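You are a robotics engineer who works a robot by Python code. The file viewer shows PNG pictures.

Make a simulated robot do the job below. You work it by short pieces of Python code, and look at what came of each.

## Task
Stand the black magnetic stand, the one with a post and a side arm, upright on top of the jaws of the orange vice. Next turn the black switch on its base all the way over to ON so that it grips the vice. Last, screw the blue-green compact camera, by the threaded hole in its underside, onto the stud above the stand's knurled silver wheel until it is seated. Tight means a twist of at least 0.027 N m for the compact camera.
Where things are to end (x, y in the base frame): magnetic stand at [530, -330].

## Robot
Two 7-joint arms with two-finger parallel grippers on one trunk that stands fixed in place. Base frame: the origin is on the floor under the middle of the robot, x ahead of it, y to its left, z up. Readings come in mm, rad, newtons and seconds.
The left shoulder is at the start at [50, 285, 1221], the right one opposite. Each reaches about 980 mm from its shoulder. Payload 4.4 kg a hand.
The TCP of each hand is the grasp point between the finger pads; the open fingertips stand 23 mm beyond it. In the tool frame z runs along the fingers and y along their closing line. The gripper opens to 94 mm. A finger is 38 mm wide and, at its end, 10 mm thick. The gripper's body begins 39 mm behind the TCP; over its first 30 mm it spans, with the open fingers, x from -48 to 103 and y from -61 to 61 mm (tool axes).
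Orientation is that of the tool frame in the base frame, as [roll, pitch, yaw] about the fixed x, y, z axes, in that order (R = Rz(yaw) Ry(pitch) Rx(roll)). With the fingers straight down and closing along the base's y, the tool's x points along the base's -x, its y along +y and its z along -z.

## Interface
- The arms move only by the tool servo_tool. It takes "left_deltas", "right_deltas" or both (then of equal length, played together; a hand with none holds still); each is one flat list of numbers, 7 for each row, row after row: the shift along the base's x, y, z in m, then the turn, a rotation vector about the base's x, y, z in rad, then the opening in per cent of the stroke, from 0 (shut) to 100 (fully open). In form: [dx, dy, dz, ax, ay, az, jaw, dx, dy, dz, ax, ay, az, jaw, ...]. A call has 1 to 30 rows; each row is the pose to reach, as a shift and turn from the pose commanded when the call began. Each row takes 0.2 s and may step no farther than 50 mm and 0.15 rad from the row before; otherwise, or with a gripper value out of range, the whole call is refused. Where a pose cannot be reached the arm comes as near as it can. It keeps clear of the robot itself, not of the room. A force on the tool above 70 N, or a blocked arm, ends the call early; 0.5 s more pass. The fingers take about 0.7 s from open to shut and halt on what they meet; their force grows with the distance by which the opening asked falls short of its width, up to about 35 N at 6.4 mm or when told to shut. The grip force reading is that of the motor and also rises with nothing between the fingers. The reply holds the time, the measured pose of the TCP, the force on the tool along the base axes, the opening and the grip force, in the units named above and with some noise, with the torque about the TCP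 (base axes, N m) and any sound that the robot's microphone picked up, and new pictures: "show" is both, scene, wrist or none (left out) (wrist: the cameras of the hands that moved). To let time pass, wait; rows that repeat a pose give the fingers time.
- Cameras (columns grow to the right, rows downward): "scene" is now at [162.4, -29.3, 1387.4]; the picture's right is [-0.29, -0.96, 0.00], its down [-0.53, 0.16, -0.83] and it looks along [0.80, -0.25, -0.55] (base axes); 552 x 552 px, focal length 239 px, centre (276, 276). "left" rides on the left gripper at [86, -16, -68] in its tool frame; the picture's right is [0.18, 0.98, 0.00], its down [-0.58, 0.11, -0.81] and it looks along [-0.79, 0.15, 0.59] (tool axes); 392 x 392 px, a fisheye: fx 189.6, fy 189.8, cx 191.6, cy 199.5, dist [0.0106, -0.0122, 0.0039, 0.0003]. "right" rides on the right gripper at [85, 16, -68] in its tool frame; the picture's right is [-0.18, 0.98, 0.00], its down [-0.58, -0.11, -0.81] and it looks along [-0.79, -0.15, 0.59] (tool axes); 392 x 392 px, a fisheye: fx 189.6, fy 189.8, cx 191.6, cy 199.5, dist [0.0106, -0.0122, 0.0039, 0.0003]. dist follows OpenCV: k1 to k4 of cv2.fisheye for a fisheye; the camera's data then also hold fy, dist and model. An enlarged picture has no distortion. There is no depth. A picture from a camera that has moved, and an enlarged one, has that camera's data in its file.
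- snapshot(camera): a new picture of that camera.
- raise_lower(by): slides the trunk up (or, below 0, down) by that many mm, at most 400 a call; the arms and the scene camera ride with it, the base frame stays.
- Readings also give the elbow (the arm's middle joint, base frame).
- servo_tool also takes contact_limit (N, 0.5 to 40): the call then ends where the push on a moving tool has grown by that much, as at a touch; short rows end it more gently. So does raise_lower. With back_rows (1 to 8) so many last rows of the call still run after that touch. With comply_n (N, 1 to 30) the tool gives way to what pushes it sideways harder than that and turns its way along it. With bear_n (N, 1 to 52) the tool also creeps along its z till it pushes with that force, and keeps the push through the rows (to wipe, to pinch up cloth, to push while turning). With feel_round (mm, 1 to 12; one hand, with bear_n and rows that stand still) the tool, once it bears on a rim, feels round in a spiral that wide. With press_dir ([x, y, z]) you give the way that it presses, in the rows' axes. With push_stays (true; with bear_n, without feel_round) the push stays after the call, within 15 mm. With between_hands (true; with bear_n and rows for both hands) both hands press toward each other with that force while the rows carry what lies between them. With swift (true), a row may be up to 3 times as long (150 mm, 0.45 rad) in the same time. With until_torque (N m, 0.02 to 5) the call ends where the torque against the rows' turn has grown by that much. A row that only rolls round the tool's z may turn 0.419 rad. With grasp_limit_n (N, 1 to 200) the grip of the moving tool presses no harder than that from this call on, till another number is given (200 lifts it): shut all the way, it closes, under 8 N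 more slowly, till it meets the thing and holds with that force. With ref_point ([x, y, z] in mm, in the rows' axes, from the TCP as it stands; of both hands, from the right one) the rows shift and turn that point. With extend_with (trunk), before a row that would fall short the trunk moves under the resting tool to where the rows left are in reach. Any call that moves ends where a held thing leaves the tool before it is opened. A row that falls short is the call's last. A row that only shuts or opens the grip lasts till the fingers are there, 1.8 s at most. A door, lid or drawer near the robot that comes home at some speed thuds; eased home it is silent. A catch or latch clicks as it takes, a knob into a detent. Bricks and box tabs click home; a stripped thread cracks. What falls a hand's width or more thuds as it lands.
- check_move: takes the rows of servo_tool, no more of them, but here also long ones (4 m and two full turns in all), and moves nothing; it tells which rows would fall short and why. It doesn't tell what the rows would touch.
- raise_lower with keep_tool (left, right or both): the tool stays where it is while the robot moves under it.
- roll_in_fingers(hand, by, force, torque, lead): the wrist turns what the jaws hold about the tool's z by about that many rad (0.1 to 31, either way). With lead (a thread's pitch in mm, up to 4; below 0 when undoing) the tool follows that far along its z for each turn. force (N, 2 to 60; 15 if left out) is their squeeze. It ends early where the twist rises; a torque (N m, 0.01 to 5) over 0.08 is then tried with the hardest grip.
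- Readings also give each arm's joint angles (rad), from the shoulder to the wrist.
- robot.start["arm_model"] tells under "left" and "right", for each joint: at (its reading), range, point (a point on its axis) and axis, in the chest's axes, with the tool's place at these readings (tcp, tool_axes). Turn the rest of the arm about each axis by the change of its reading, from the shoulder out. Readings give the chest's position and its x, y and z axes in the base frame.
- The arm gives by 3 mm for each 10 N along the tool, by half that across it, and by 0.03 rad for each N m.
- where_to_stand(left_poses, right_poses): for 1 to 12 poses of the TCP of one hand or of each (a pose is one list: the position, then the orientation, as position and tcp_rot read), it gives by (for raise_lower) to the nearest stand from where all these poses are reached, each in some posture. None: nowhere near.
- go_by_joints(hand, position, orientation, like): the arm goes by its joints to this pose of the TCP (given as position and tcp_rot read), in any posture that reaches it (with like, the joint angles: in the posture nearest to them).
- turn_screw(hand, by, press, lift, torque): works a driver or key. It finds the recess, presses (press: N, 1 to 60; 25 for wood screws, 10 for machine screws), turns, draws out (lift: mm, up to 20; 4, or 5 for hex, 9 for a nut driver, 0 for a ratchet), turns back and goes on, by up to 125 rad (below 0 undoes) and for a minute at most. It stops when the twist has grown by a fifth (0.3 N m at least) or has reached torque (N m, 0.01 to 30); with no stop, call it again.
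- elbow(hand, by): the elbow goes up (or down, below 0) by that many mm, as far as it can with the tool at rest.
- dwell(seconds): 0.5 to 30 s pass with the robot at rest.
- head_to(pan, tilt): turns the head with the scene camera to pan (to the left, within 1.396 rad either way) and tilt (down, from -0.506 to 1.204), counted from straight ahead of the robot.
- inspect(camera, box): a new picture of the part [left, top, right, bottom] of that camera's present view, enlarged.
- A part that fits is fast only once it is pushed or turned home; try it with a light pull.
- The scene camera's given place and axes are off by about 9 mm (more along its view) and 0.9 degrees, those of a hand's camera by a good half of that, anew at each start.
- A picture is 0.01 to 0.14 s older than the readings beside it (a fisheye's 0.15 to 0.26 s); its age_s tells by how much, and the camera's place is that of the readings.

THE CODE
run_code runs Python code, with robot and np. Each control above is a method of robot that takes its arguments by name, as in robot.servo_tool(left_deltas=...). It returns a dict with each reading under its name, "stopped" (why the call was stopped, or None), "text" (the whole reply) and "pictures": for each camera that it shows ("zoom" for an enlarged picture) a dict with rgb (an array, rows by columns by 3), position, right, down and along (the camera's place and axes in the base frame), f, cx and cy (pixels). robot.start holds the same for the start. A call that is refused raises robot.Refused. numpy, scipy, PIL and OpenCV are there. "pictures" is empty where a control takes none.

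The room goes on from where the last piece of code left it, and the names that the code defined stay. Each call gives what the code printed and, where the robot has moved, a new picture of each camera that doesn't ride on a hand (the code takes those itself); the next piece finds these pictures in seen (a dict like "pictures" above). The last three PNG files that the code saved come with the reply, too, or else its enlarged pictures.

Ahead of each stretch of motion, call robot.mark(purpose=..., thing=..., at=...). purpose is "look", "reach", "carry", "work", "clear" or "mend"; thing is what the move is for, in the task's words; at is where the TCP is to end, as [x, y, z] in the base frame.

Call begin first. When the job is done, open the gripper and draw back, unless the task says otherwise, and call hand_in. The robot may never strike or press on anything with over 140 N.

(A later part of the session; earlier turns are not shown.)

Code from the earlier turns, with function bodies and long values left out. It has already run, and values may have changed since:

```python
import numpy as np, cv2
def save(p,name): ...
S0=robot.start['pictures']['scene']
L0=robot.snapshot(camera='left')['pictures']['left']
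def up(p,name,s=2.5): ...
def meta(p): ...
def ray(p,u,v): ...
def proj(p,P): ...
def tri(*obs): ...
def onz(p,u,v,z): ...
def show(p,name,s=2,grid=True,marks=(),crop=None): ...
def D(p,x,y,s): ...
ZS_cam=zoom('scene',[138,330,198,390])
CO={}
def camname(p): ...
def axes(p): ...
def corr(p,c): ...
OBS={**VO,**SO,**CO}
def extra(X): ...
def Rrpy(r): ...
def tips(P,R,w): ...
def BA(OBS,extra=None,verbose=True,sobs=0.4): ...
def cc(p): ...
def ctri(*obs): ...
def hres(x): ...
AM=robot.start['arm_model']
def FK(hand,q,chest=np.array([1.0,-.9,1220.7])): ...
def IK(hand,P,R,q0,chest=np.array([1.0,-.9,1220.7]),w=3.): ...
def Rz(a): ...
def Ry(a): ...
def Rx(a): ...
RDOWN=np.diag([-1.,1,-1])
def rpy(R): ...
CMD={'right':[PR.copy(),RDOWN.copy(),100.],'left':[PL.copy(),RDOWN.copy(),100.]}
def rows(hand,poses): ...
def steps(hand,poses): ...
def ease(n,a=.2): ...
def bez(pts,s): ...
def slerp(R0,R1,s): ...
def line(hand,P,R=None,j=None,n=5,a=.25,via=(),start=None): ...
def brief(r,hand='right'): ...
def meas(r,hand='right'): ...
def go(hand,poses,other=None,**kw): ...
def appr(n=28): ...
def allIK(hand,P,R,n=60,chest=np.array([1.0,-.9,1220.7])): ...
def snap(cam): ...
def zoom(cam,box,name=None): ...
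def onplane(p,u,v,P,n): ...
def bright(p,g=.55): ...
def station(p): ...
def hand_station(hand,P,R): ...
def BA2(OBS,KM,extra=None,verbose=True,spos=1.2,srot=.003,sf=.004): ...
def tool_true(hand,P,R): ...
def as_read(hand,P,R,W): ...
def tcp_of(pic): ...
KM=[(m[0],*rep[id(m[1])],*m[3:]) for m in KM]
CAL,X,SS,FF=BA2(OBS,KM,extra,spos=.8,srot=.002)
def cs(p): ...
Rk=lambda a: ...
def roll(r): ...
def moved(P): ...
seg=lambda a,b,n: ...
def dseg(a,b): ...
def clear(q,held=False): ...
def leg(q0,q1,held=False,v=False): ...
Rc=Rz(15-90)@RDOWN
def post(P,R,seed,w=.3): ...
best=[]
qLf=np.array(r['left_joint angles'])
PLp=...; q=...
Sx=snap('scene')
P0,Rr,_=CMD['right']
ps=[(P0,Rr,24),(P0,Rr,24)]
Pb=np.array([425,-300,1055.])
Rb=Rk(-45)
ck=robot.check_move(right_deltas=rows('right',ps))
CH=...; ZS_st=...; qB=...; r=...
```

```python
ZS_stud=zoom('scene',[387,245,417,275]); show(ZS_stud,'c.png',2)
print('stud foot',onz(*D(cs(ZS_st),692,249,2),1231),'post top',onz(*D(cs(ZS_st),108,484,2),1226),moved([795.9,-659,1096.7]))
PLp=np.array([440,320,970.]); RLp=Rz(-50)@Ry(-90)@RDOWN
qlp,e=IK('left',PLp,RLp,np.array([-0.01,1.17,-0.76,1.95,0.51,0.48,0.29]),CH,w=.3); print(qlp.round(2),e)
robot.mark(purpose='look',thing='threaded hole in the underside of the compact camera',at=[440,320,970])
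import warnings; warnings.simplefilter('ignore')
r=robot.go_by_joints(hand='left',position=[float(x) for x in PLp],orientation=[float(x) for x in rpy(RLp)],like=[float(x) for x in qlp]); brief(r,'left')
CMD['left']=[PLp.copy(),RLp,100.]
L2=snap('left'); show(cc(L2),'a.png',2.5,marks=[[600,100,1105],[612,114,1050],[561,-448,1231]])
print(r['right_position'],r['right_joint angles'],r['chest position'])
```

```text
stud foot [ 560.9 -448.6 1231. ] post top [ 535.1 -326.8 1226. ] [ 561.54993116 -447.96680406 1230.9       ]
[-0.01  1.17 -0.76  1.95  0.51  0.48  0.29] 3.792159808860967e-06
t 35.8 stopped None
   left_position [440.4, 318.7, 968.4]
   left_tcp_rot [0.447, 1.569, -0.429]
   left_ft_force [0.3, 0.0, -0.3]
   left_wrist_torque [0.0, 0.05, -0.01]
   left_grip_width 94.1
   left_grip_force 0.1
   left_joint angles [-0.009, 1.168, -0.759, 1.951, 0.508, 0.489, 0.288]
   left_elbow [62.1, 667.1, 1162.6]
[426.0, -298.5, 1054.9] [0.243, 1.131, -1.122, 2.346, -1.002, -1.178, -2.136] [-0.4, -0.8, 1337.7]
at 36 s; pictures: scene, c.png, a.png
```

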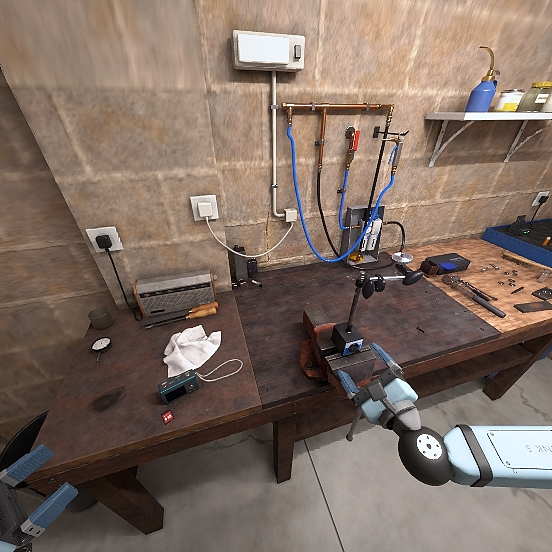

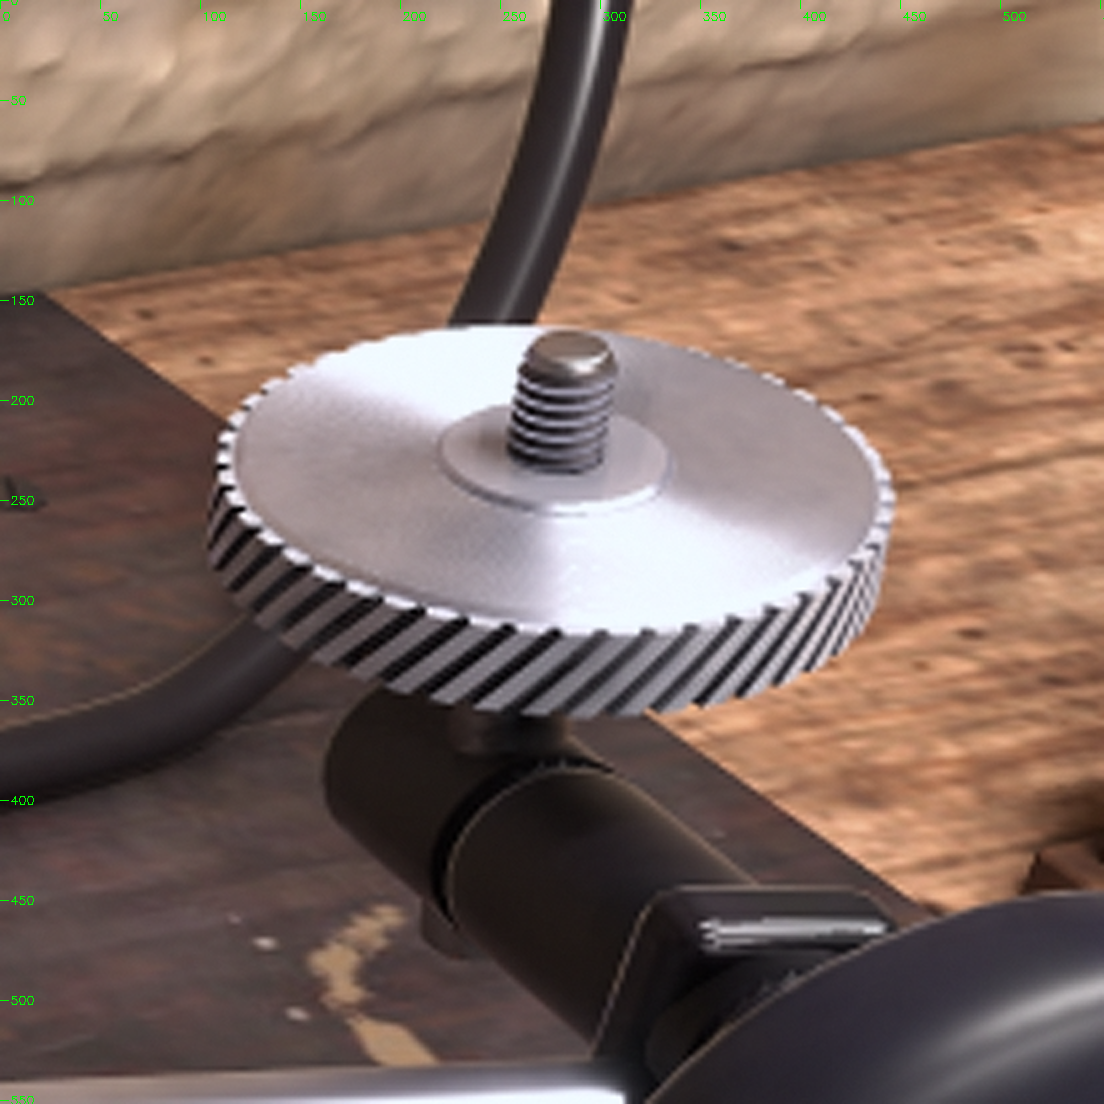

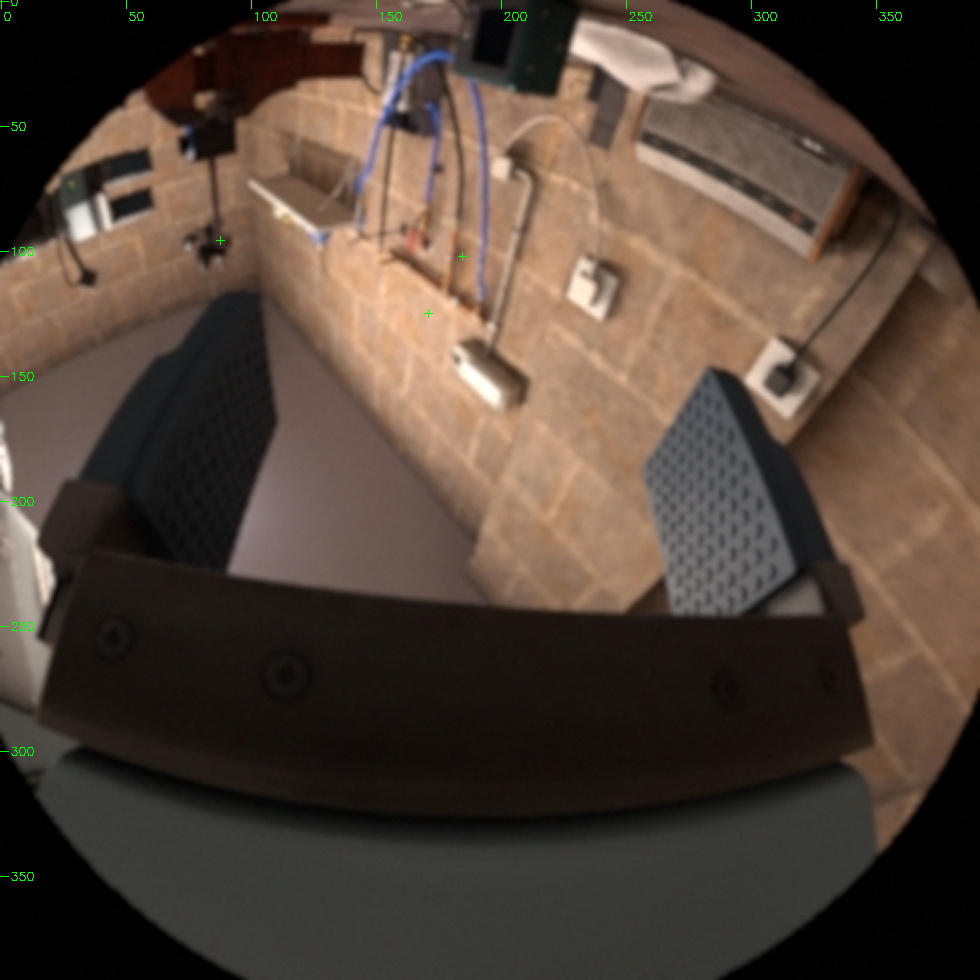

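```python
ZL_c=zoom('left',[175,0,245,70]); show(bright(cc(ZL_c),.6),'a.png',2.5,marks=[X[k] for k in ('rec','scr TL','scr BL','scr TR','scr BR','dial')])
u_c=(X['scr TR']+X['scr BR']-X['scr TL']-X['scr BL']+2*(X['photo']-X['rec'])); u_c[2]=0; u_c/=np.linalg.norm(u_c); n_c=np.array([-u_c[1],u_c[0],0]); print(u_c,n_c,np.degrees(np.arctan2(n_c[1],n_c[0])))
O_c=X['scr TL'].copy(); O_c[2]=0
def loc(P): d=np.array(P)-O_c; return np.array([d@u_c,d@n_c,d[2]]).round(1)
for k in CO: print(k,loc(X[k]))
p=cs(ZS_cam); zt=X['rec'][2]-1.5
for k,uv in {'top plate front-left':(137,470),'top plate rear-left':(167,596),'top plate front-right':(805,205),'top plate rear-right':(838,308)}.items(): print(k,loc(onz(*D(p,*uv,2),zt)))
for k,uv in {'rear plate TL':(188,654),'rear plate TR':(853,367),'rear plate BR':(932,611),'rear plate BL':(306,893)}.items(): print(k,loc(onplane(*D(p,*uv,2),X['scr TL'],n_c)))
Rc=Rz(15-90)@RDOWN
qv,e=post([400,-140,1210],Ry(-10)@Rc,[1.95,.65,-1.87,2.33,-1.55,1.36,-.15]); print(qv.round(2),e)
q2,e=post([610,116,985],Rc,[1.68,-.21,-2.3,1.12,-1.08,.96,-.69]); print(q2.round(2),e)
print(leg(qB,qv,v=True)); print(leg(qv,q2,v=True))
```

```text
[ 0.26411922 -0.96449004  0.        ] [0.96449004 0.26411922 0.        ] 15.314623548296153
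rec [  7.   16.5 923.4]
onoff [ 42.   16.8 923.1]
photo [ 66.   16.4 923.2]
scr TL [  0.    0.  909.1]
scr TR [4.970e+01 4.000e-01 9.089e+02]
scr BL [-1.00e-01  3.00e-01  8.72e+02]
scr BR [ 49.6   0.  873. ]
dial [6.510e+01 2.000e-01 8.866e+02]
lug [ 86.   16.3 913.2]
card [ -1.4 -17.1 862. ]
top plate front-left [ -4.2  28.  921.9]
top plate rear-left [ -3.7   5.8 921.9]
top plate front-right [ 78.4  26.7 921.9]
top plate rear-right [ 77.7   6.7 921.9]
rear plate TL [ -3.5   0.  917.1]
rear plate TR [ 77.    0.  917.6]
rear plate BR [ 76.9   0.  866.6]
rear plate BL [ -3.3  -0.  867.1]
[ 1.95  0.67 -1.86  2.35 -1.56  1.34 -0.18] 1.8109978976364545e-05
[ 1.68 -0.22 -2.3   1.13 -1.08  0.96 -0.69] 3.299625114220991e-06
   0.0 [ 425. -299. 1055.] [1.   0.02 0.  ] el [ 105. -657. 1151.] [119.  32.]
   0.1 [ 445. -232. 1095.] [0.94 0.31 0.1 ] el [ 142. -648. 1146.] [118.  71.]
   0.2 [ 446. -169. 1133.] [0.79 0.58 0.17] el [ 182. -637. 1150.] [128.  99.]
   0.3 [ 432. -114. 1165.] [0.57 0.8  0.18] el [ 222. -626. 1162.] [123. 124.]
   0.4 [ 408.  -73. 1185.] [0.32 0.94 0.1 ] el [ 261. -614. 1183.] [103. 117.]
   0.5 [ 382.  -46. 1192.] [ 0.08  0.99 -0.07] el [ 297. -601. 1213.] [ 89. 117.]
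   0.6 [ 362.  -37. 1189.] [-0.1   0.95 -0.3 ] el [ 328. -588. 1252.] [ 80. 125.]
   0.7 [ 353.  -45. 1182.] [-0.17  0.81 -0.56] el [ 352. -574. 1297.] [ 82. 141.]
   0.8 [ 358.  -67. 1177.] [-0.14  0.59 -0.8 ] el [ 368. -560. 1348.] [101. 162.]
   0.9 [ 376. -100. 1185.] [-0.01  0.31 -0.95] el [ 373. -545. 1403.] [131. 179.]
   1.0 [ 400. -140. 1210.] [ 0.17 -0.   -0.98] el [ 369. -530. 1460.] [167. 170.]
[79. 32. 96.  0.]
   0.0 [ 400. -140. 1210.] [ 0.17 -0.   -0.98] el [ 369. -530. 1460.] [167. 170.]
   0.1 [ 427. -116. 1189.] [ 0.1  -0.01 -0.99] el [ 391. -499. 1458.] [145. 171.]
   0.2 [ 452.  -93. 1165.] [ 0.04 -0.03 -1.  ] el [ 411. -467. 1453.] [128. 180.]
   0.3 [ 476.  -69. 1139.] [-0.01 -0.04 -1.  ] el [ 428. -433. 1446.] [116. 197.]
   0.4 [ 499.  -45. 1113.] [-0.04 -0.04 -1.  ] el [ 442. -398. 1438.] [108. 213.]
   0.5 [ 521.  -22. 1086.] [-0.07 -0.05 -1.  ] el [ 453. -362. 1429.] [106. 223.]
   0.6 [ 541.    3. 1061.] [-0.08 -0.05 -1.  ] el [ 461. -326. 1418.] [108. 238.]
   0.7 [ 561.   28. 1037.] [-0.08 -0.05 -1.  ] el [ 465. -289. 1406.] [113. 258.]
   0.8 [ 579.   55. 1016.] [-0.06 -0.04 -1.  ] el [ 465. -253. 1393.] [116. 277.]
   0.9 [595.  84. 998.] [-0.04 -0.02 -1.  ] el [ 463. -217. 1381.] [123. 299.]
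   1.0 [610. 116. 985.] [ 0. -0. -1.] el [ 456. -181. 1368.] [137. 326.]
[106. 169.  22.   0.]
at 36 s; pictures: a.png
```

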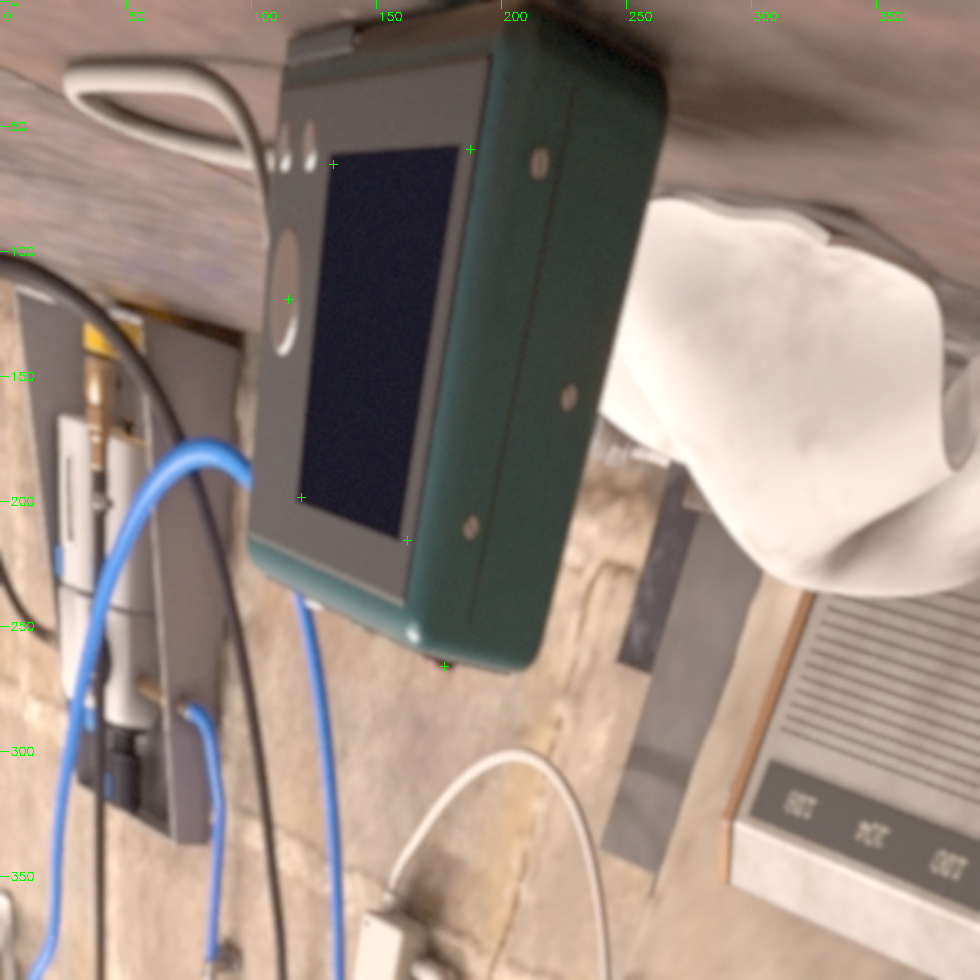

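```python
from scipy.optimize import minimize
Cc=O_c+37*u_c+16.5*n_c; print(Cc)
Ppc=np.array([Cc[0],Cc[1],985.])-2*u_c*0
Rc=Rz(15.3-90)@RDOWN
q2,e=post(Ppc,Rc,[1.68,-.21,-2.3,1.12,-1.08,.96,-.69])
rg=np.array(AM['right']['range'])
def cost(qv):
    qs=[qB+(qv-qB)*s for s in np.linspace(0,1,8)]+[qv+(q2-qv)*s for s in np.linspace(0,1,8)[1:]]
    F=[FK('right',q,CH) for q in qs]; T=np.array([f[0] for f in F]); c=np.array([clear(q) for q in qs])
    rot=sum(np.arccos(np.clip((np.trace(a[1].T@b[1])-1)/2,-1,1)) for a,b in zip(F,F[1:]))
    L=np.linalg.norm(np.diff(T,axis=0),axis=1).sum()+100*rot+60*(np.linalg.norm(qv-qB)+np.linalg.norm(q2-qv))
    return L+.3*np.sum(np.maximum(0,70-c[:,0])**2)+.3*np.sum(np.maximum(0,60-c[1:,1])**2)+.3*np.sum(np.maximum(0,990-T[:,2])**2)+1e4*np.sum(np.maximum(0,qv-rg[:,1]+.15)**2)
s=minimize(cost,qv,method='BFGS',options={'maxiter':40}); qv=s.x; print(qv.round(2),s.fun)
print(leg(qB,qv,v=True)); print(leg(qv,q2,v=True))
```

```text
[611.56843596 117.64772162   0.        ]
[ 2.02  0.57 -2.38  2.32 -0.24 -0.54 -1.63] 1185.265085736589
   0.0 [ 425. -299. 1055.] [1.   0.02 0.  ] el [ 105. -657. 1151.] [119.  32.]
   0.1 [ 443. -255. 1066.] [ 0.99  0.14 -0.01] el [ 144. -645. 1143.] [119.  48.]
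   0.2 [ 455. -209. 1082.] [ 0.96  0.27 -0.02] el [ 187. -632. 1144.] [126.  74.]
   0.3 [ 462. -165. 1099.] [ 0.92  0.4  -0.02] el [ 231. -618. 1156.] [135.  97.]
   0.4 [ 464. -124. 1116.] [ 0.85  0.53 -0.03] el [ 274. -603. 1178.] [133. 120.]
   0.5 [ 461.  -90. 1130.] [ 0.77  0.64 -0.06] el [ 313. -587. 1211.] [104. 145.]
   0.6 [ 456.  -64. 1141.] [ 0.68  0.73 -0.1 ] el [ 347. -570. 1253.] [ 78. 153.]
   0.7 [ 452.  -47. 1149.] [ 0.59  0.79 -0.17] el [ 372. -553. 1303.] [ 67. 150.]
   0.8 [ 450.  -40. 1153.] [ 0.53  0.81 -0.26] el [ 387. -535. 1360.] [ 73. 145.]
   0.9 [ 454.  -44. 1158.] [ 0.48  0.8  -0.36] el [ 390. -517. 1421.] [ 81. 137.]
   1.0 [ 464.  -60. 1165.] [ 0.47  0.75 -0.46] el [ 382. -498. 1484.] [ 94. 125.]
[67. 32. 24.  0.]
   0.0 [ 464.  -60. 1165.] [ 0.47  0.75 -0.46] el [ 382. -498. 1484.] [ 94. 125.]
   0.1 [ 483.  -34. 1143.] [ 0.37  0.78 -0.5 ] el [ 401. -469. 1478.] [ 76. 122.]
   0.2 [ 500.  -10. 1120.] [ 0.26  0.79 -0.56] el [ 418. -439. 1471.] [ 68. 130.]
   0.3 [ 515.   11. 1096.] [ 0.16  0.76 -0.63] el [ 433. -408. 1462.] [ 68. 149.]
   0.4 [ 529.   30. 1072.] [ 0.08  0.71 -0.7 ] el [ 445. -376. 1451.] [ 75. 176.]
   0.5 [ 544.   47. 1049.] [ 0.01  0.63 -0.78] el [ 454. -343. 1439.] [ 86. 207.]
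   0.6 [ 558.   63. 1029.] [-0.03  0.53 -0.85] el [ 460. -310. 1425.] [ 98. 235.]
   0.7 [ 572.   77. 1011.] [-0.06  0.41 -0.91] el [ 464. -277. 1411.] [111. 257.]
   0.8 [586.  91. 997.] [-0.06  0.28 -0.96] el [ 464. -244. 1396.] [122. 280.]
   0.9 [600. 104. 989.] [-0.04  0.14 -0.99] el [ 462. -212. 1381.] [126. 304.]
   1.0 [612. 118. 985.] [ 0. -0. -1.] el [ 456. -179. 1366.] [136. 328.]
[ 67. 122.  15.   0.]
at 36 s; pictures: none, as the robot has not moved
```

```python
robot.mark(purpose='reach',thing='blue-green compact camera',at=[612,118,906])
def gj(q,P=None,R=None):
    p,Rr,_=FK('right',q,CH)
    if P is None: P,R=p,Rr
    r=robot.go_by_joints(hand='right',position=[float(x) for x in P],orientation=[float(x) for x in rpy(R)],like=[float(x) for x in q]); brief(r)
    CMD['right']=[np.array(P,float),R,CMD['right'][2]]
    return r
r=gj(qv)
qa=np.array(r['right_joint angles']); print(leg(qa,q2))
if not r['stopped'] and np.abs(qa-qv).max()<.25 and leg(qa,q2)[0]>50:
    r=gj(q2,Ppc,Rc)
    R11=snap('right'); show(cc(R11),'a.png',2.5,marks=[X[k] for k in CO])
    L3=snap('left'); show(cc(L3),'b.png',2.5)
```

```text
t 40.5 stopped None
   right_position [464.1, -58.9, 1165.2]
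   right_tcp_rot [2.339, -0.859, 1.949]
   right_ft_force [0.6, 0.4, -0.1]
   right_wrist_torque [0.03, -0.03, -0.02]
   right_grip_width 85.1
   right_grip_force 0.0
   right_joint angles [2.014, 0.572, -2.37, 2.314, -0.227, -0.541, -1.649]
   right_elbow [381.0, -500.0, 1479.4]
[ 65. 122.  15.   0.]
t 43.0 stopped None
   right_position [611.7, 118.8, 985.8]
   right_tcp_rot [-3.138, 0.002, 1.838]
   right_ft_force [-0.6, -0.1, 0.4]
   right_wrist_torque [0.01, 0.01, -0.01]
   right_grip_width 85.1
   right_grip_force 0.0
   right_joint angles [1.669, -0.215, -2.29, 1.114, -1.091, 0.981, -0.695]
   right_elbow [456.8, -181.2, 1364.5]
at 43 s; pictures: scene, a.png, b.png
```

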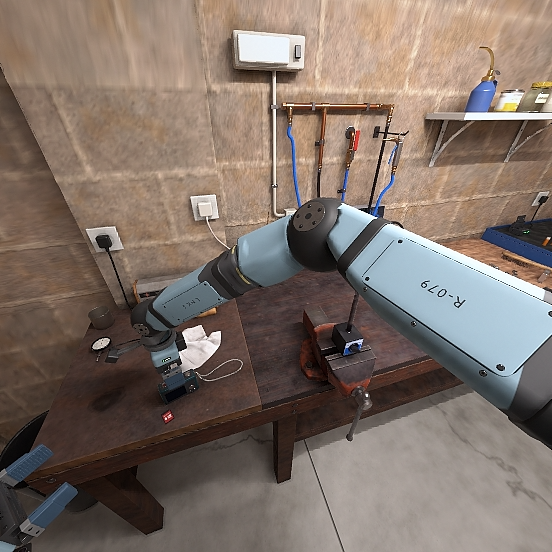

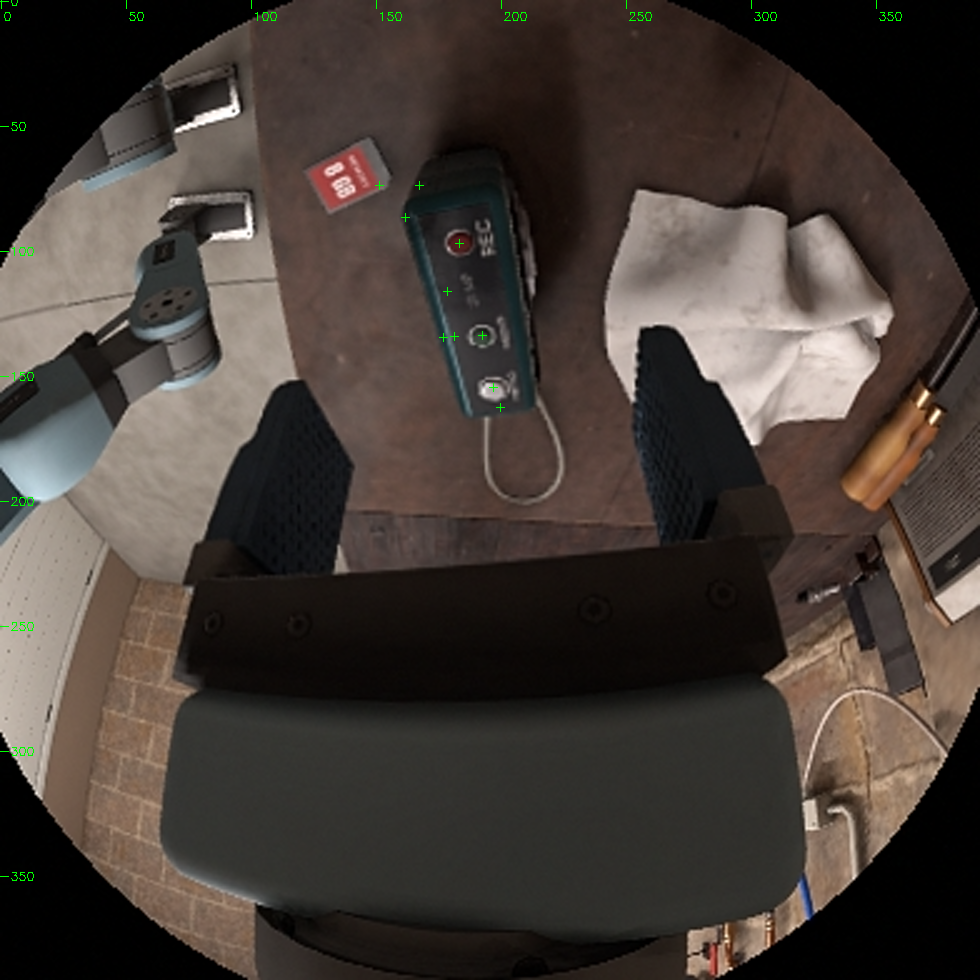

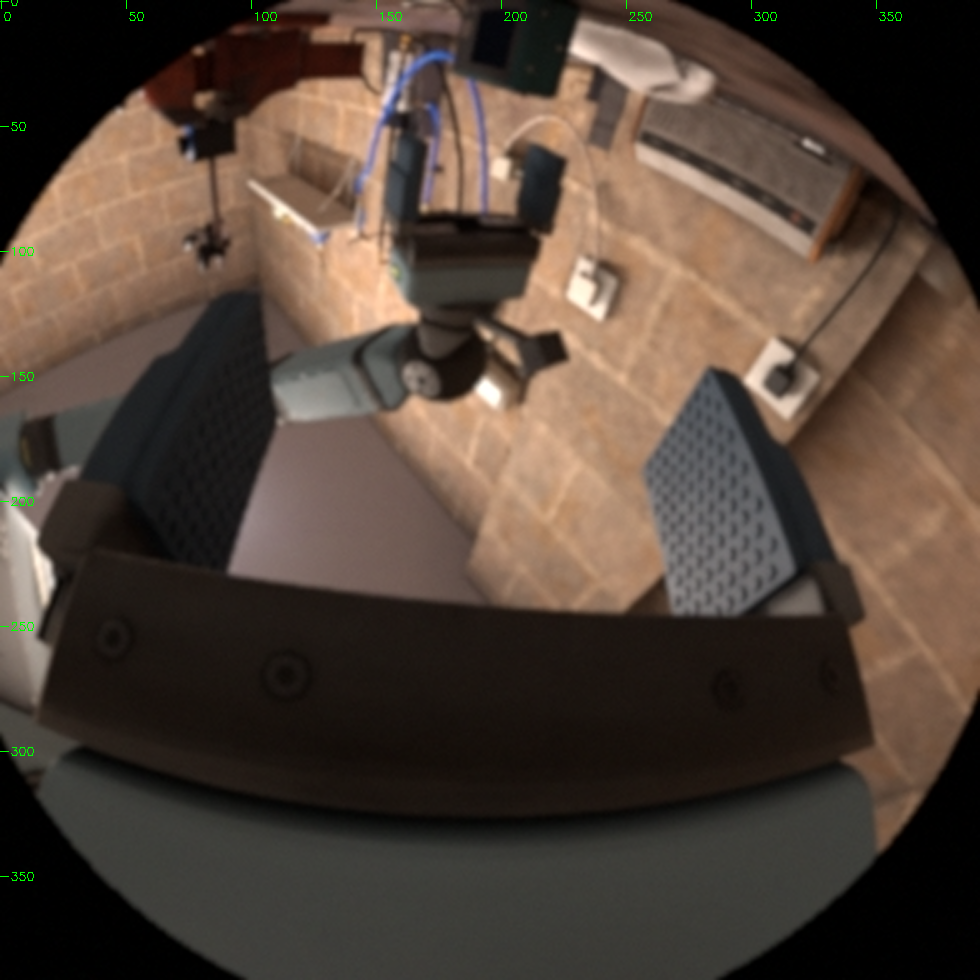

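```python
Z11=zoom('right',[140,52,260,172]); show(bright(Z11,.6),'a.png',3)
Z11b=zoom('right',[175,60,245,130]); show(bright(Z11b,.5),'b.png',3)
ZS_c2=zoom('scene',[145,345,215,415]); show(bright(ZS_c2,.7),'c.png',2)
```

```text
at 43 s; pictures: a.png, b.png, c.png
```

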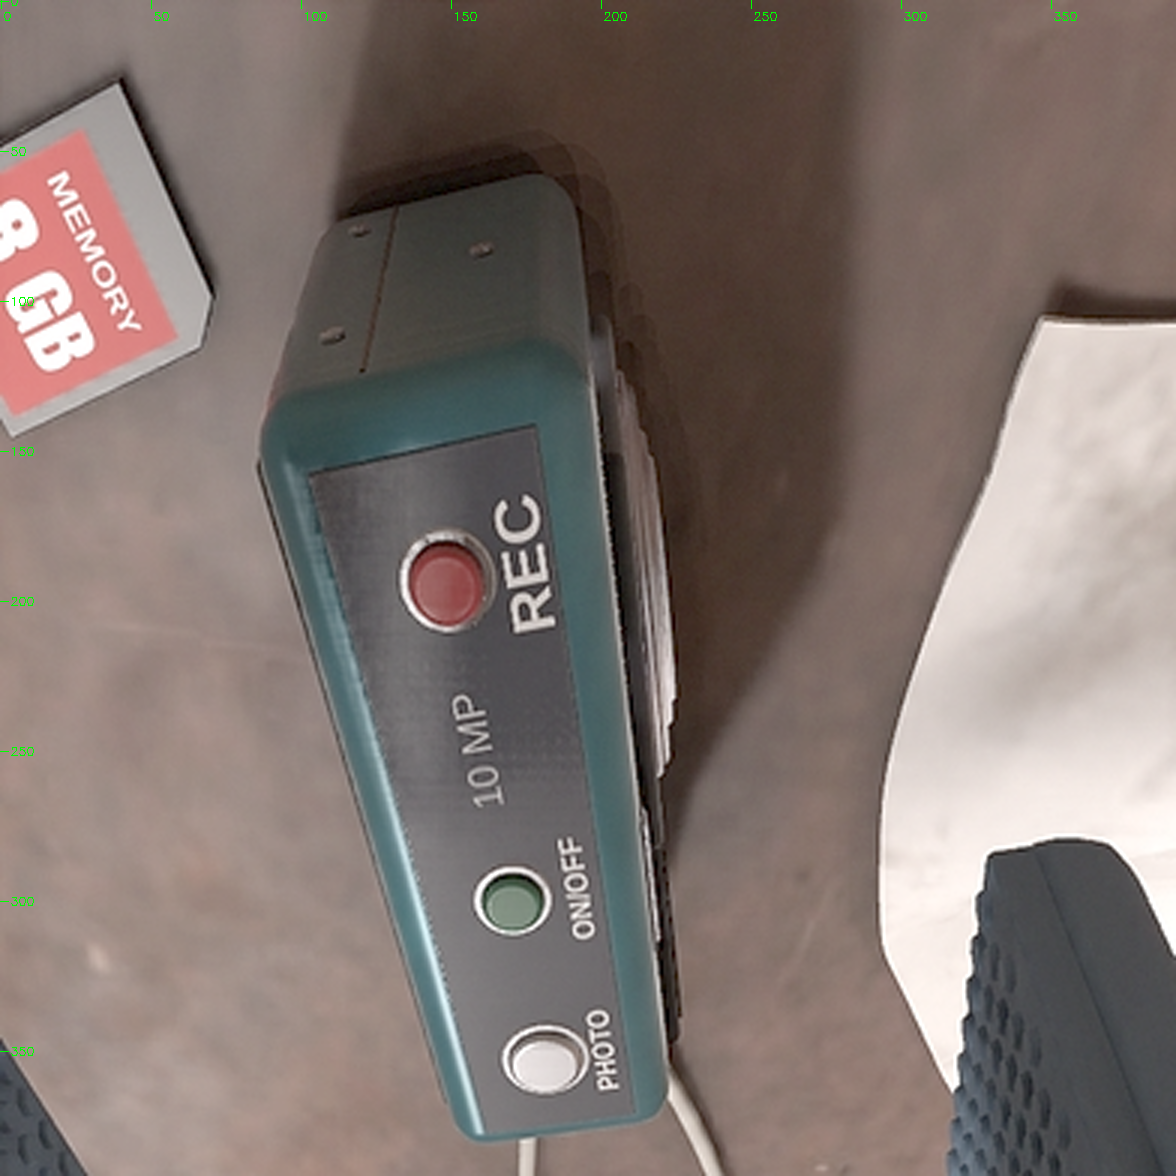

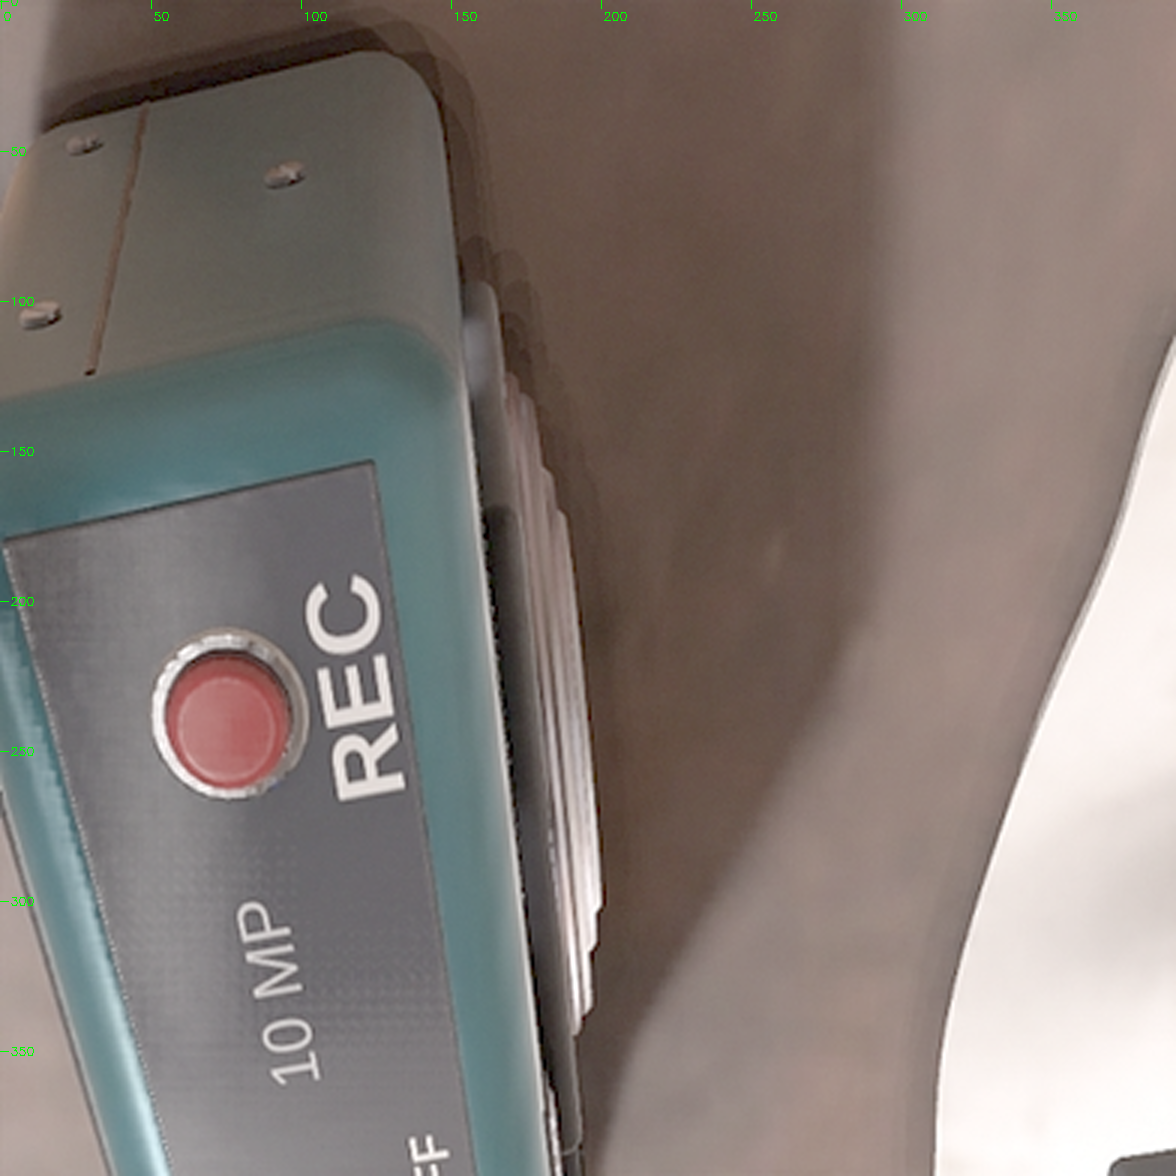

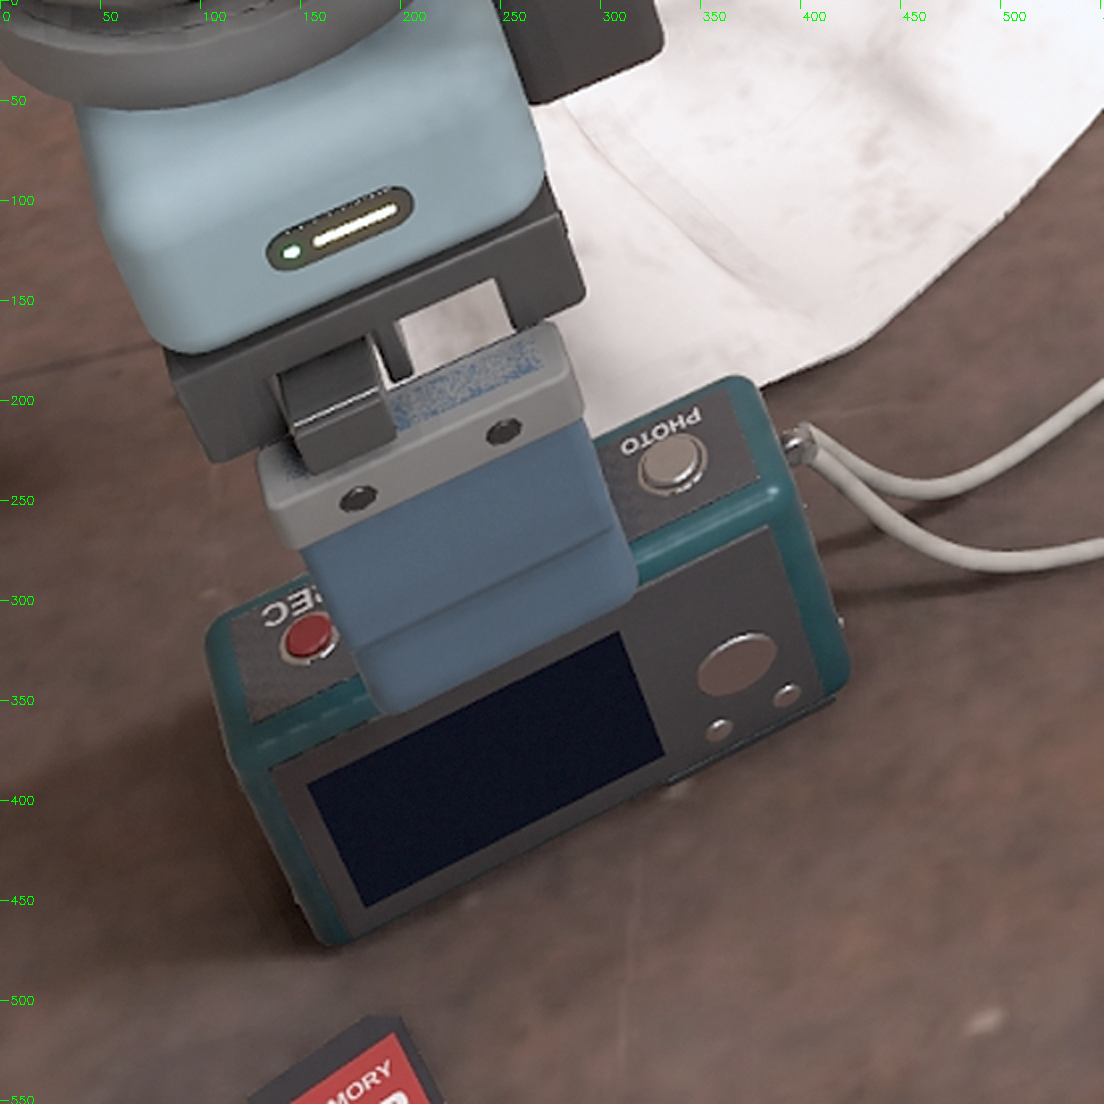

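```python
for k,b in {'rec':(446,586),'onoff':(512,905),'photo':(545,1063),'card':(179,340)}.items(): OBS[k]=OBS[k]+[D(Z11,*b,3)]
for k,b in {'rec':(309,637),'photo':(670,461),'scr TL':(307,785),'scr TR':(620,631),'scr BL':(366,908),'scr BR':(665,754),'dial':(737,664),'card':(393,1033)}.items(): OBS[k]=OBS[k]+[D(ZS_c2,*b,2)]
for k,b in {'scr TL':(398,537),'scr TR':(302,503),'scr BL':(459,147),'scr BR':(329,156),'dial':(286,291)}.items(): OBS[k]=OBS[k]+[D(ZL_c,*b,2.5)]
OBS['tp FL']=[D(ZS_cam,137,470,2),D(Z11,536,425,3)]; OBS['tp RL']=[D(ZS_cam,167,596,2),D(Z11,310,474,3),D(ZS_c2,253,723,2)]
OBS['tp FR']=[D(ZS_cam,805,205,2),D(Z11,636,1112,3)]; OBS['tp RR']=[D(ZS_cam,838,308,2),D(Z11,481,1132,3),D(ZS_c2,760,477,2)]
P11,Q11=tcp_of(R11); KM+=[(D(Z11,987,854,3),P11,Q11,1,1,85.1)]
CAL,X,SS,FF=BA2(OBS,KM,extra,spos=.8,srot=.002)
u_c=(X['scr TR']+X['scr BR']-X['scr TL']-X['scr BL']+2*(X['photo']-X['rec'])+X['tp FR']+X['tp RR']-X['tp FL']-X['tp RL']); u_c[2]=0; u_c/=np.linalg.norm(u_c); n_c=np.array([-u_c[1],u_c[0],0]); print('yaw',np.degrees(np.arctan2(n_c[1],n_c[0])))
O_c=np.mean([X[k] for k in('tp FL','tp RL','tp FR','tp RR')],0); print('top centre',O_c,as_read('right',P11,Q11,O_c),'TCP',P11)
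for k in list(CO)+['tp FL','tp RL','tp FR','tp RR']: print(k,loc(X[k]))
p=cs(Z11b)
for nm,a,b in [('outer',(490,284),(580,1150)),('r4',(515,378),(580,1032)),('r3',(530,400),(591,1008)),('r2',(548,470),(596,950)),('front',(563,515),(601,905))]:
    o,d1=ray(*D(p,*a,3)); _,d2=ray(*D(p,*b,3)); d=(d1+d2)/np.linalg.norm(d1+d2); t=(O_c[2]-31.5-o[2])/d[2]
    print(nm,loc(o+t*d),'r',round(t*np.sin(np.arccos(d1@d)),1))
```

```text
cost 73.1 635 g [-0.38  0.92  0.37] F [-0.0002  0.0008 -0.0003]
scene [-6.4 -8.6 15.5] [-0.0057 -0.0055 -0.0032]
left [-0.3  2.3 21.9] [ 0.0023 -0.0029 -0.0042]
right [ 1.1  2.1 -2.4] [-0.0099 -0.0024 -0.0029]
st scene [ 162.  -29. 1387.] [ 0.2 -0.1 -0. ] [ 0.0001 -0.0001  0.0001]
st right [ 337. -482. 1360.] [ 0.5 -0.1 -0. ] [ 0.0012 -0.0021 -0.0008]
st left [ 422.  -82. 1331.] [-0.1 -0.  -0.4] [-0.0009  0.0006  0.0011]
st scene [ 162.  -29. 1507.] [-0.1  0.1  0.1] [-0.0001  0.0002  0.    ]
st right [ 381. -405. 1062.] [-0.1  0.2  1.4] [-0.0012 -0.0023  0.0006]
st right [ 621. -536. 1058.] [-0.4 -0.2 -0.6] [0.     0.0004 0.0003]
st right [ 464. -342. 1204.] [-0.1 -0.1 -0.3] [-0.001   0.0004 -0.0001]
st right [ 605.  204. 1054.] [-0.5 -0.  -0.3] [ 0.0009  0.0011 -0.0005]
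st left [385. 362. 884.] [0.4 0.2 0.2] [ 0.0002 -0.0006 -0.0001]
km [0.3 0.5 0.1 0.8 0.1 0.4 0.1 0.2 0.4 0.2 0.5 0.6 0.3 0.4 0.4 0.  0.2]
worst [('scr TR', 'left', np.float64(1.0)), ('scr BR', 'right', np.float64(1.4)), ('scr TR', 'right', np.float64(1.2)), ('photo', 'right', np.float64(1.1)), ('onoff', 'right', np.float64(0.9)), ('plate FL', 'scene', np.float64(0.7))]
yaw 15.27873901004255
top centre [611.45575348 117.14399465 922.15834766] [612.10626179 117.07082275 922.57819506] TCP [611.61481362 117.80140621 986.05915141]
rec [-30.1   0.    0.9]
onoff [ 5.2 -0.   1.2]
photo [29.1 -0.2  1.4]
scr TL [-36.5 -17.  -12.6]
scr TR [ 12.8 -16.  -12.9]
scr BL [-36.6 -16.9 -49.6]
scr BR [ 12.8 -16.5 -49.4]
dial [ 28.1 -16.2 -35.9]
lug [49.  -0.3 -8.8]
card [-38.1 -33.7 -60.1]
tp FL [-41.3  10.7   0.2]
tp RL [-41.  -10.2  -0.8]
tp FR [41.6 10.5 -0.2]
tp RR [ 40.7 -11.    0.9]
outer [-10.3  18.  -31.5] r 27.4
r4 [-12.   18.9 -31.5] r 20.5
r3 [-12.1  19.9 -31.5] r 19.1
r2 [-12.1  20.7 -31.5] r 15.1
front [-12.2  21.4 -31.5] r 12.3
at 43 s; pictures: none, as the robot has not moved
```

```python
Oc_read=as_read('right',P11,Q11,O_c)
Pgc=Oc_read-4*u_c+2.3*n_c+[0,0,-19]
off=P11-CMD['right'][0]; print(off)
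ps=line('right',Pgc-off*.5,Rc,62,n=7,a=.3,via=(Pgc+[0,0,45],))
ck=robot.check_move(right_deltas=rows('right',ps)); print(ck['text'])
r=go('right',ps)
if not r['stopped'] and abs(r['right_ft_force'][2])<3:
    r=go('right',[(ps[-1][0],Rc,0)]*2,grasp_limit_n=25)
R12=snap('right'); show(bright(R12,.7),'a.png',2.5)
ZL_c2=zoom('left',[165,0,255,90]); show(bright(ZL_c2,.6),'b.png',2.5)
```

```text
[0.04637766 0.1536846  1.05915141]
every row is in reach
t 45.2 stopped None
   right_position [613.7, 120.9, 903.6]
   right_tcp_rot [3.139, 0.002, 1.837]
   right_ft_force [0.4, 0.2, -0.1]
   right_wrist_torque [-0.04, 0.03, -0.02]
   right_grip_width 58.3
   right_grip_force 0.2
   right_joint angles [1.421, -0.197, -2.15, 0.963, -1.372, 1.038, -0.686]
   right_elbow [451.9, -186.7, 1263.0]
   right joints allow a turn about the tool's z of [3.84, -2.269]
t 46.7 stopped None
   left_mean force [0.21, -0.26, -0.17]
   right_position [613.7, 121.0, 903.5]
   right_tcp_rot [3.141, 0.002, 1.837]
   right_ft_force [0.1, 0.0, -0.2]
   right_mean force [-0.03, -0.11, 0.08]
   right_wrist_torque [-0.04, -0.07, 0.0]
   right_grip_width 35.1
   right_grip_force 20.8
   right_joint angles [1.421, -0.197, -2.15, 0.963, -1.37, 1.038, -0.686]
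   right_elbow [451.9, -186.7, 1263.0]
   right joints allow a turn about the tool's z of [3.84, -2.269]
at 47 s; pictures: scene, a.png, b.png
```

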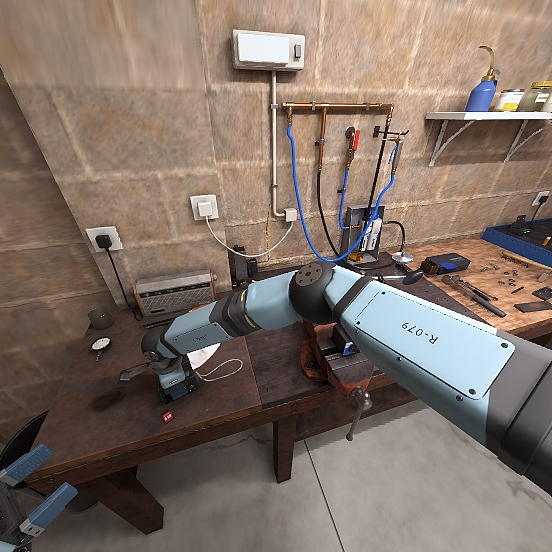

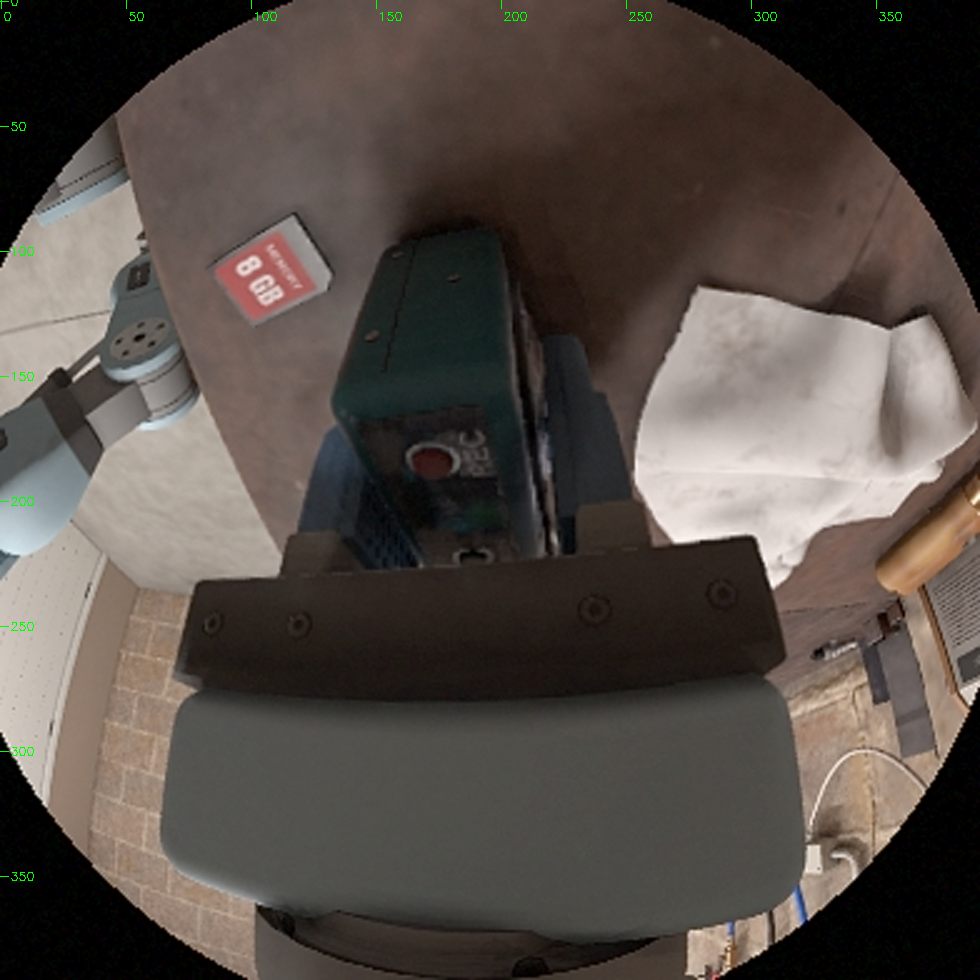

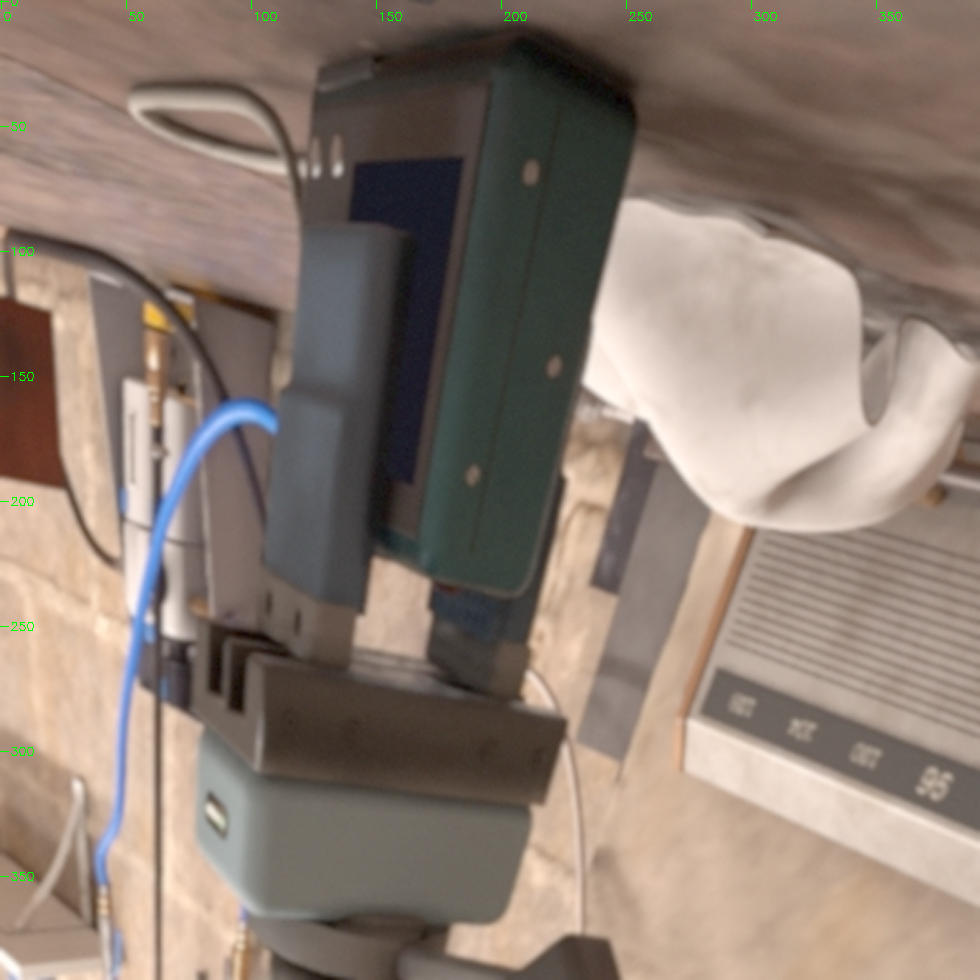

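```python
robot.mark(purpose='carry',thing='blue-green compact camera',at=[561,-448,1281])
Pup=np.array([600,105,1150.])
ps=line('right',Pup,Rc,0,n=12,a=.3,via=(CMD['right'][0]+[0,0,150],))
q=np.array(r['right_joint angles'])
for P,R,j in ps: q,e=IK('right',P,R,q,CH)
print(q.round(2),FK('right',q,CH)[2][3].round(0),clear(q))
ck=robot.check_move(right_deltas=rows('right',ps)); print(ck['text'])
if ck['text'].startswith('every'):
    r=go('right',ps)
    L4=snap('left'); show(bright(cc(L4),.7),'a.png',2.5)
    R13=snap('right'); P13,Q13=tcp_of(R13)
    c=proj(cc(L4),P13+[0,0,-35]); ZL_u=zoom('left',[c[0]-33,c[1]-33,c[0]+33,c[1]+33]); show(bright(ZL_u,.5),'b.png',3)
```

```text
[ 1.81 -0.04 -1.97  1.31 -1.22  1.26 -0.59] [ 459. -251. 1429.] (np.float64(150.42776052140007), np.float64(365.65616227301183))
every row is in reach
t 49.5 stopped None
   right_position [599.3, 104.7, 1150.2]
   right_tcp_rot [3.141, 0.001, 1.837]
   right_ft_force [0.4, 0.4, -2.8]
   right_wrist_torque [0.03, 0.04, 0.01]
   right_grip_width 35.1
   right_grip_force 20.8
   right_joint angles [1.803, -0.031, -1.955, 1.312, -1.236, 1.267, -0.588]
   right_elbow [461.2, -253.7, 1423.5]
   right joints allow a turn about the tool's z of [3.84, -2.443]
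at 51 s; pictures: scene, a.png, b.png
```

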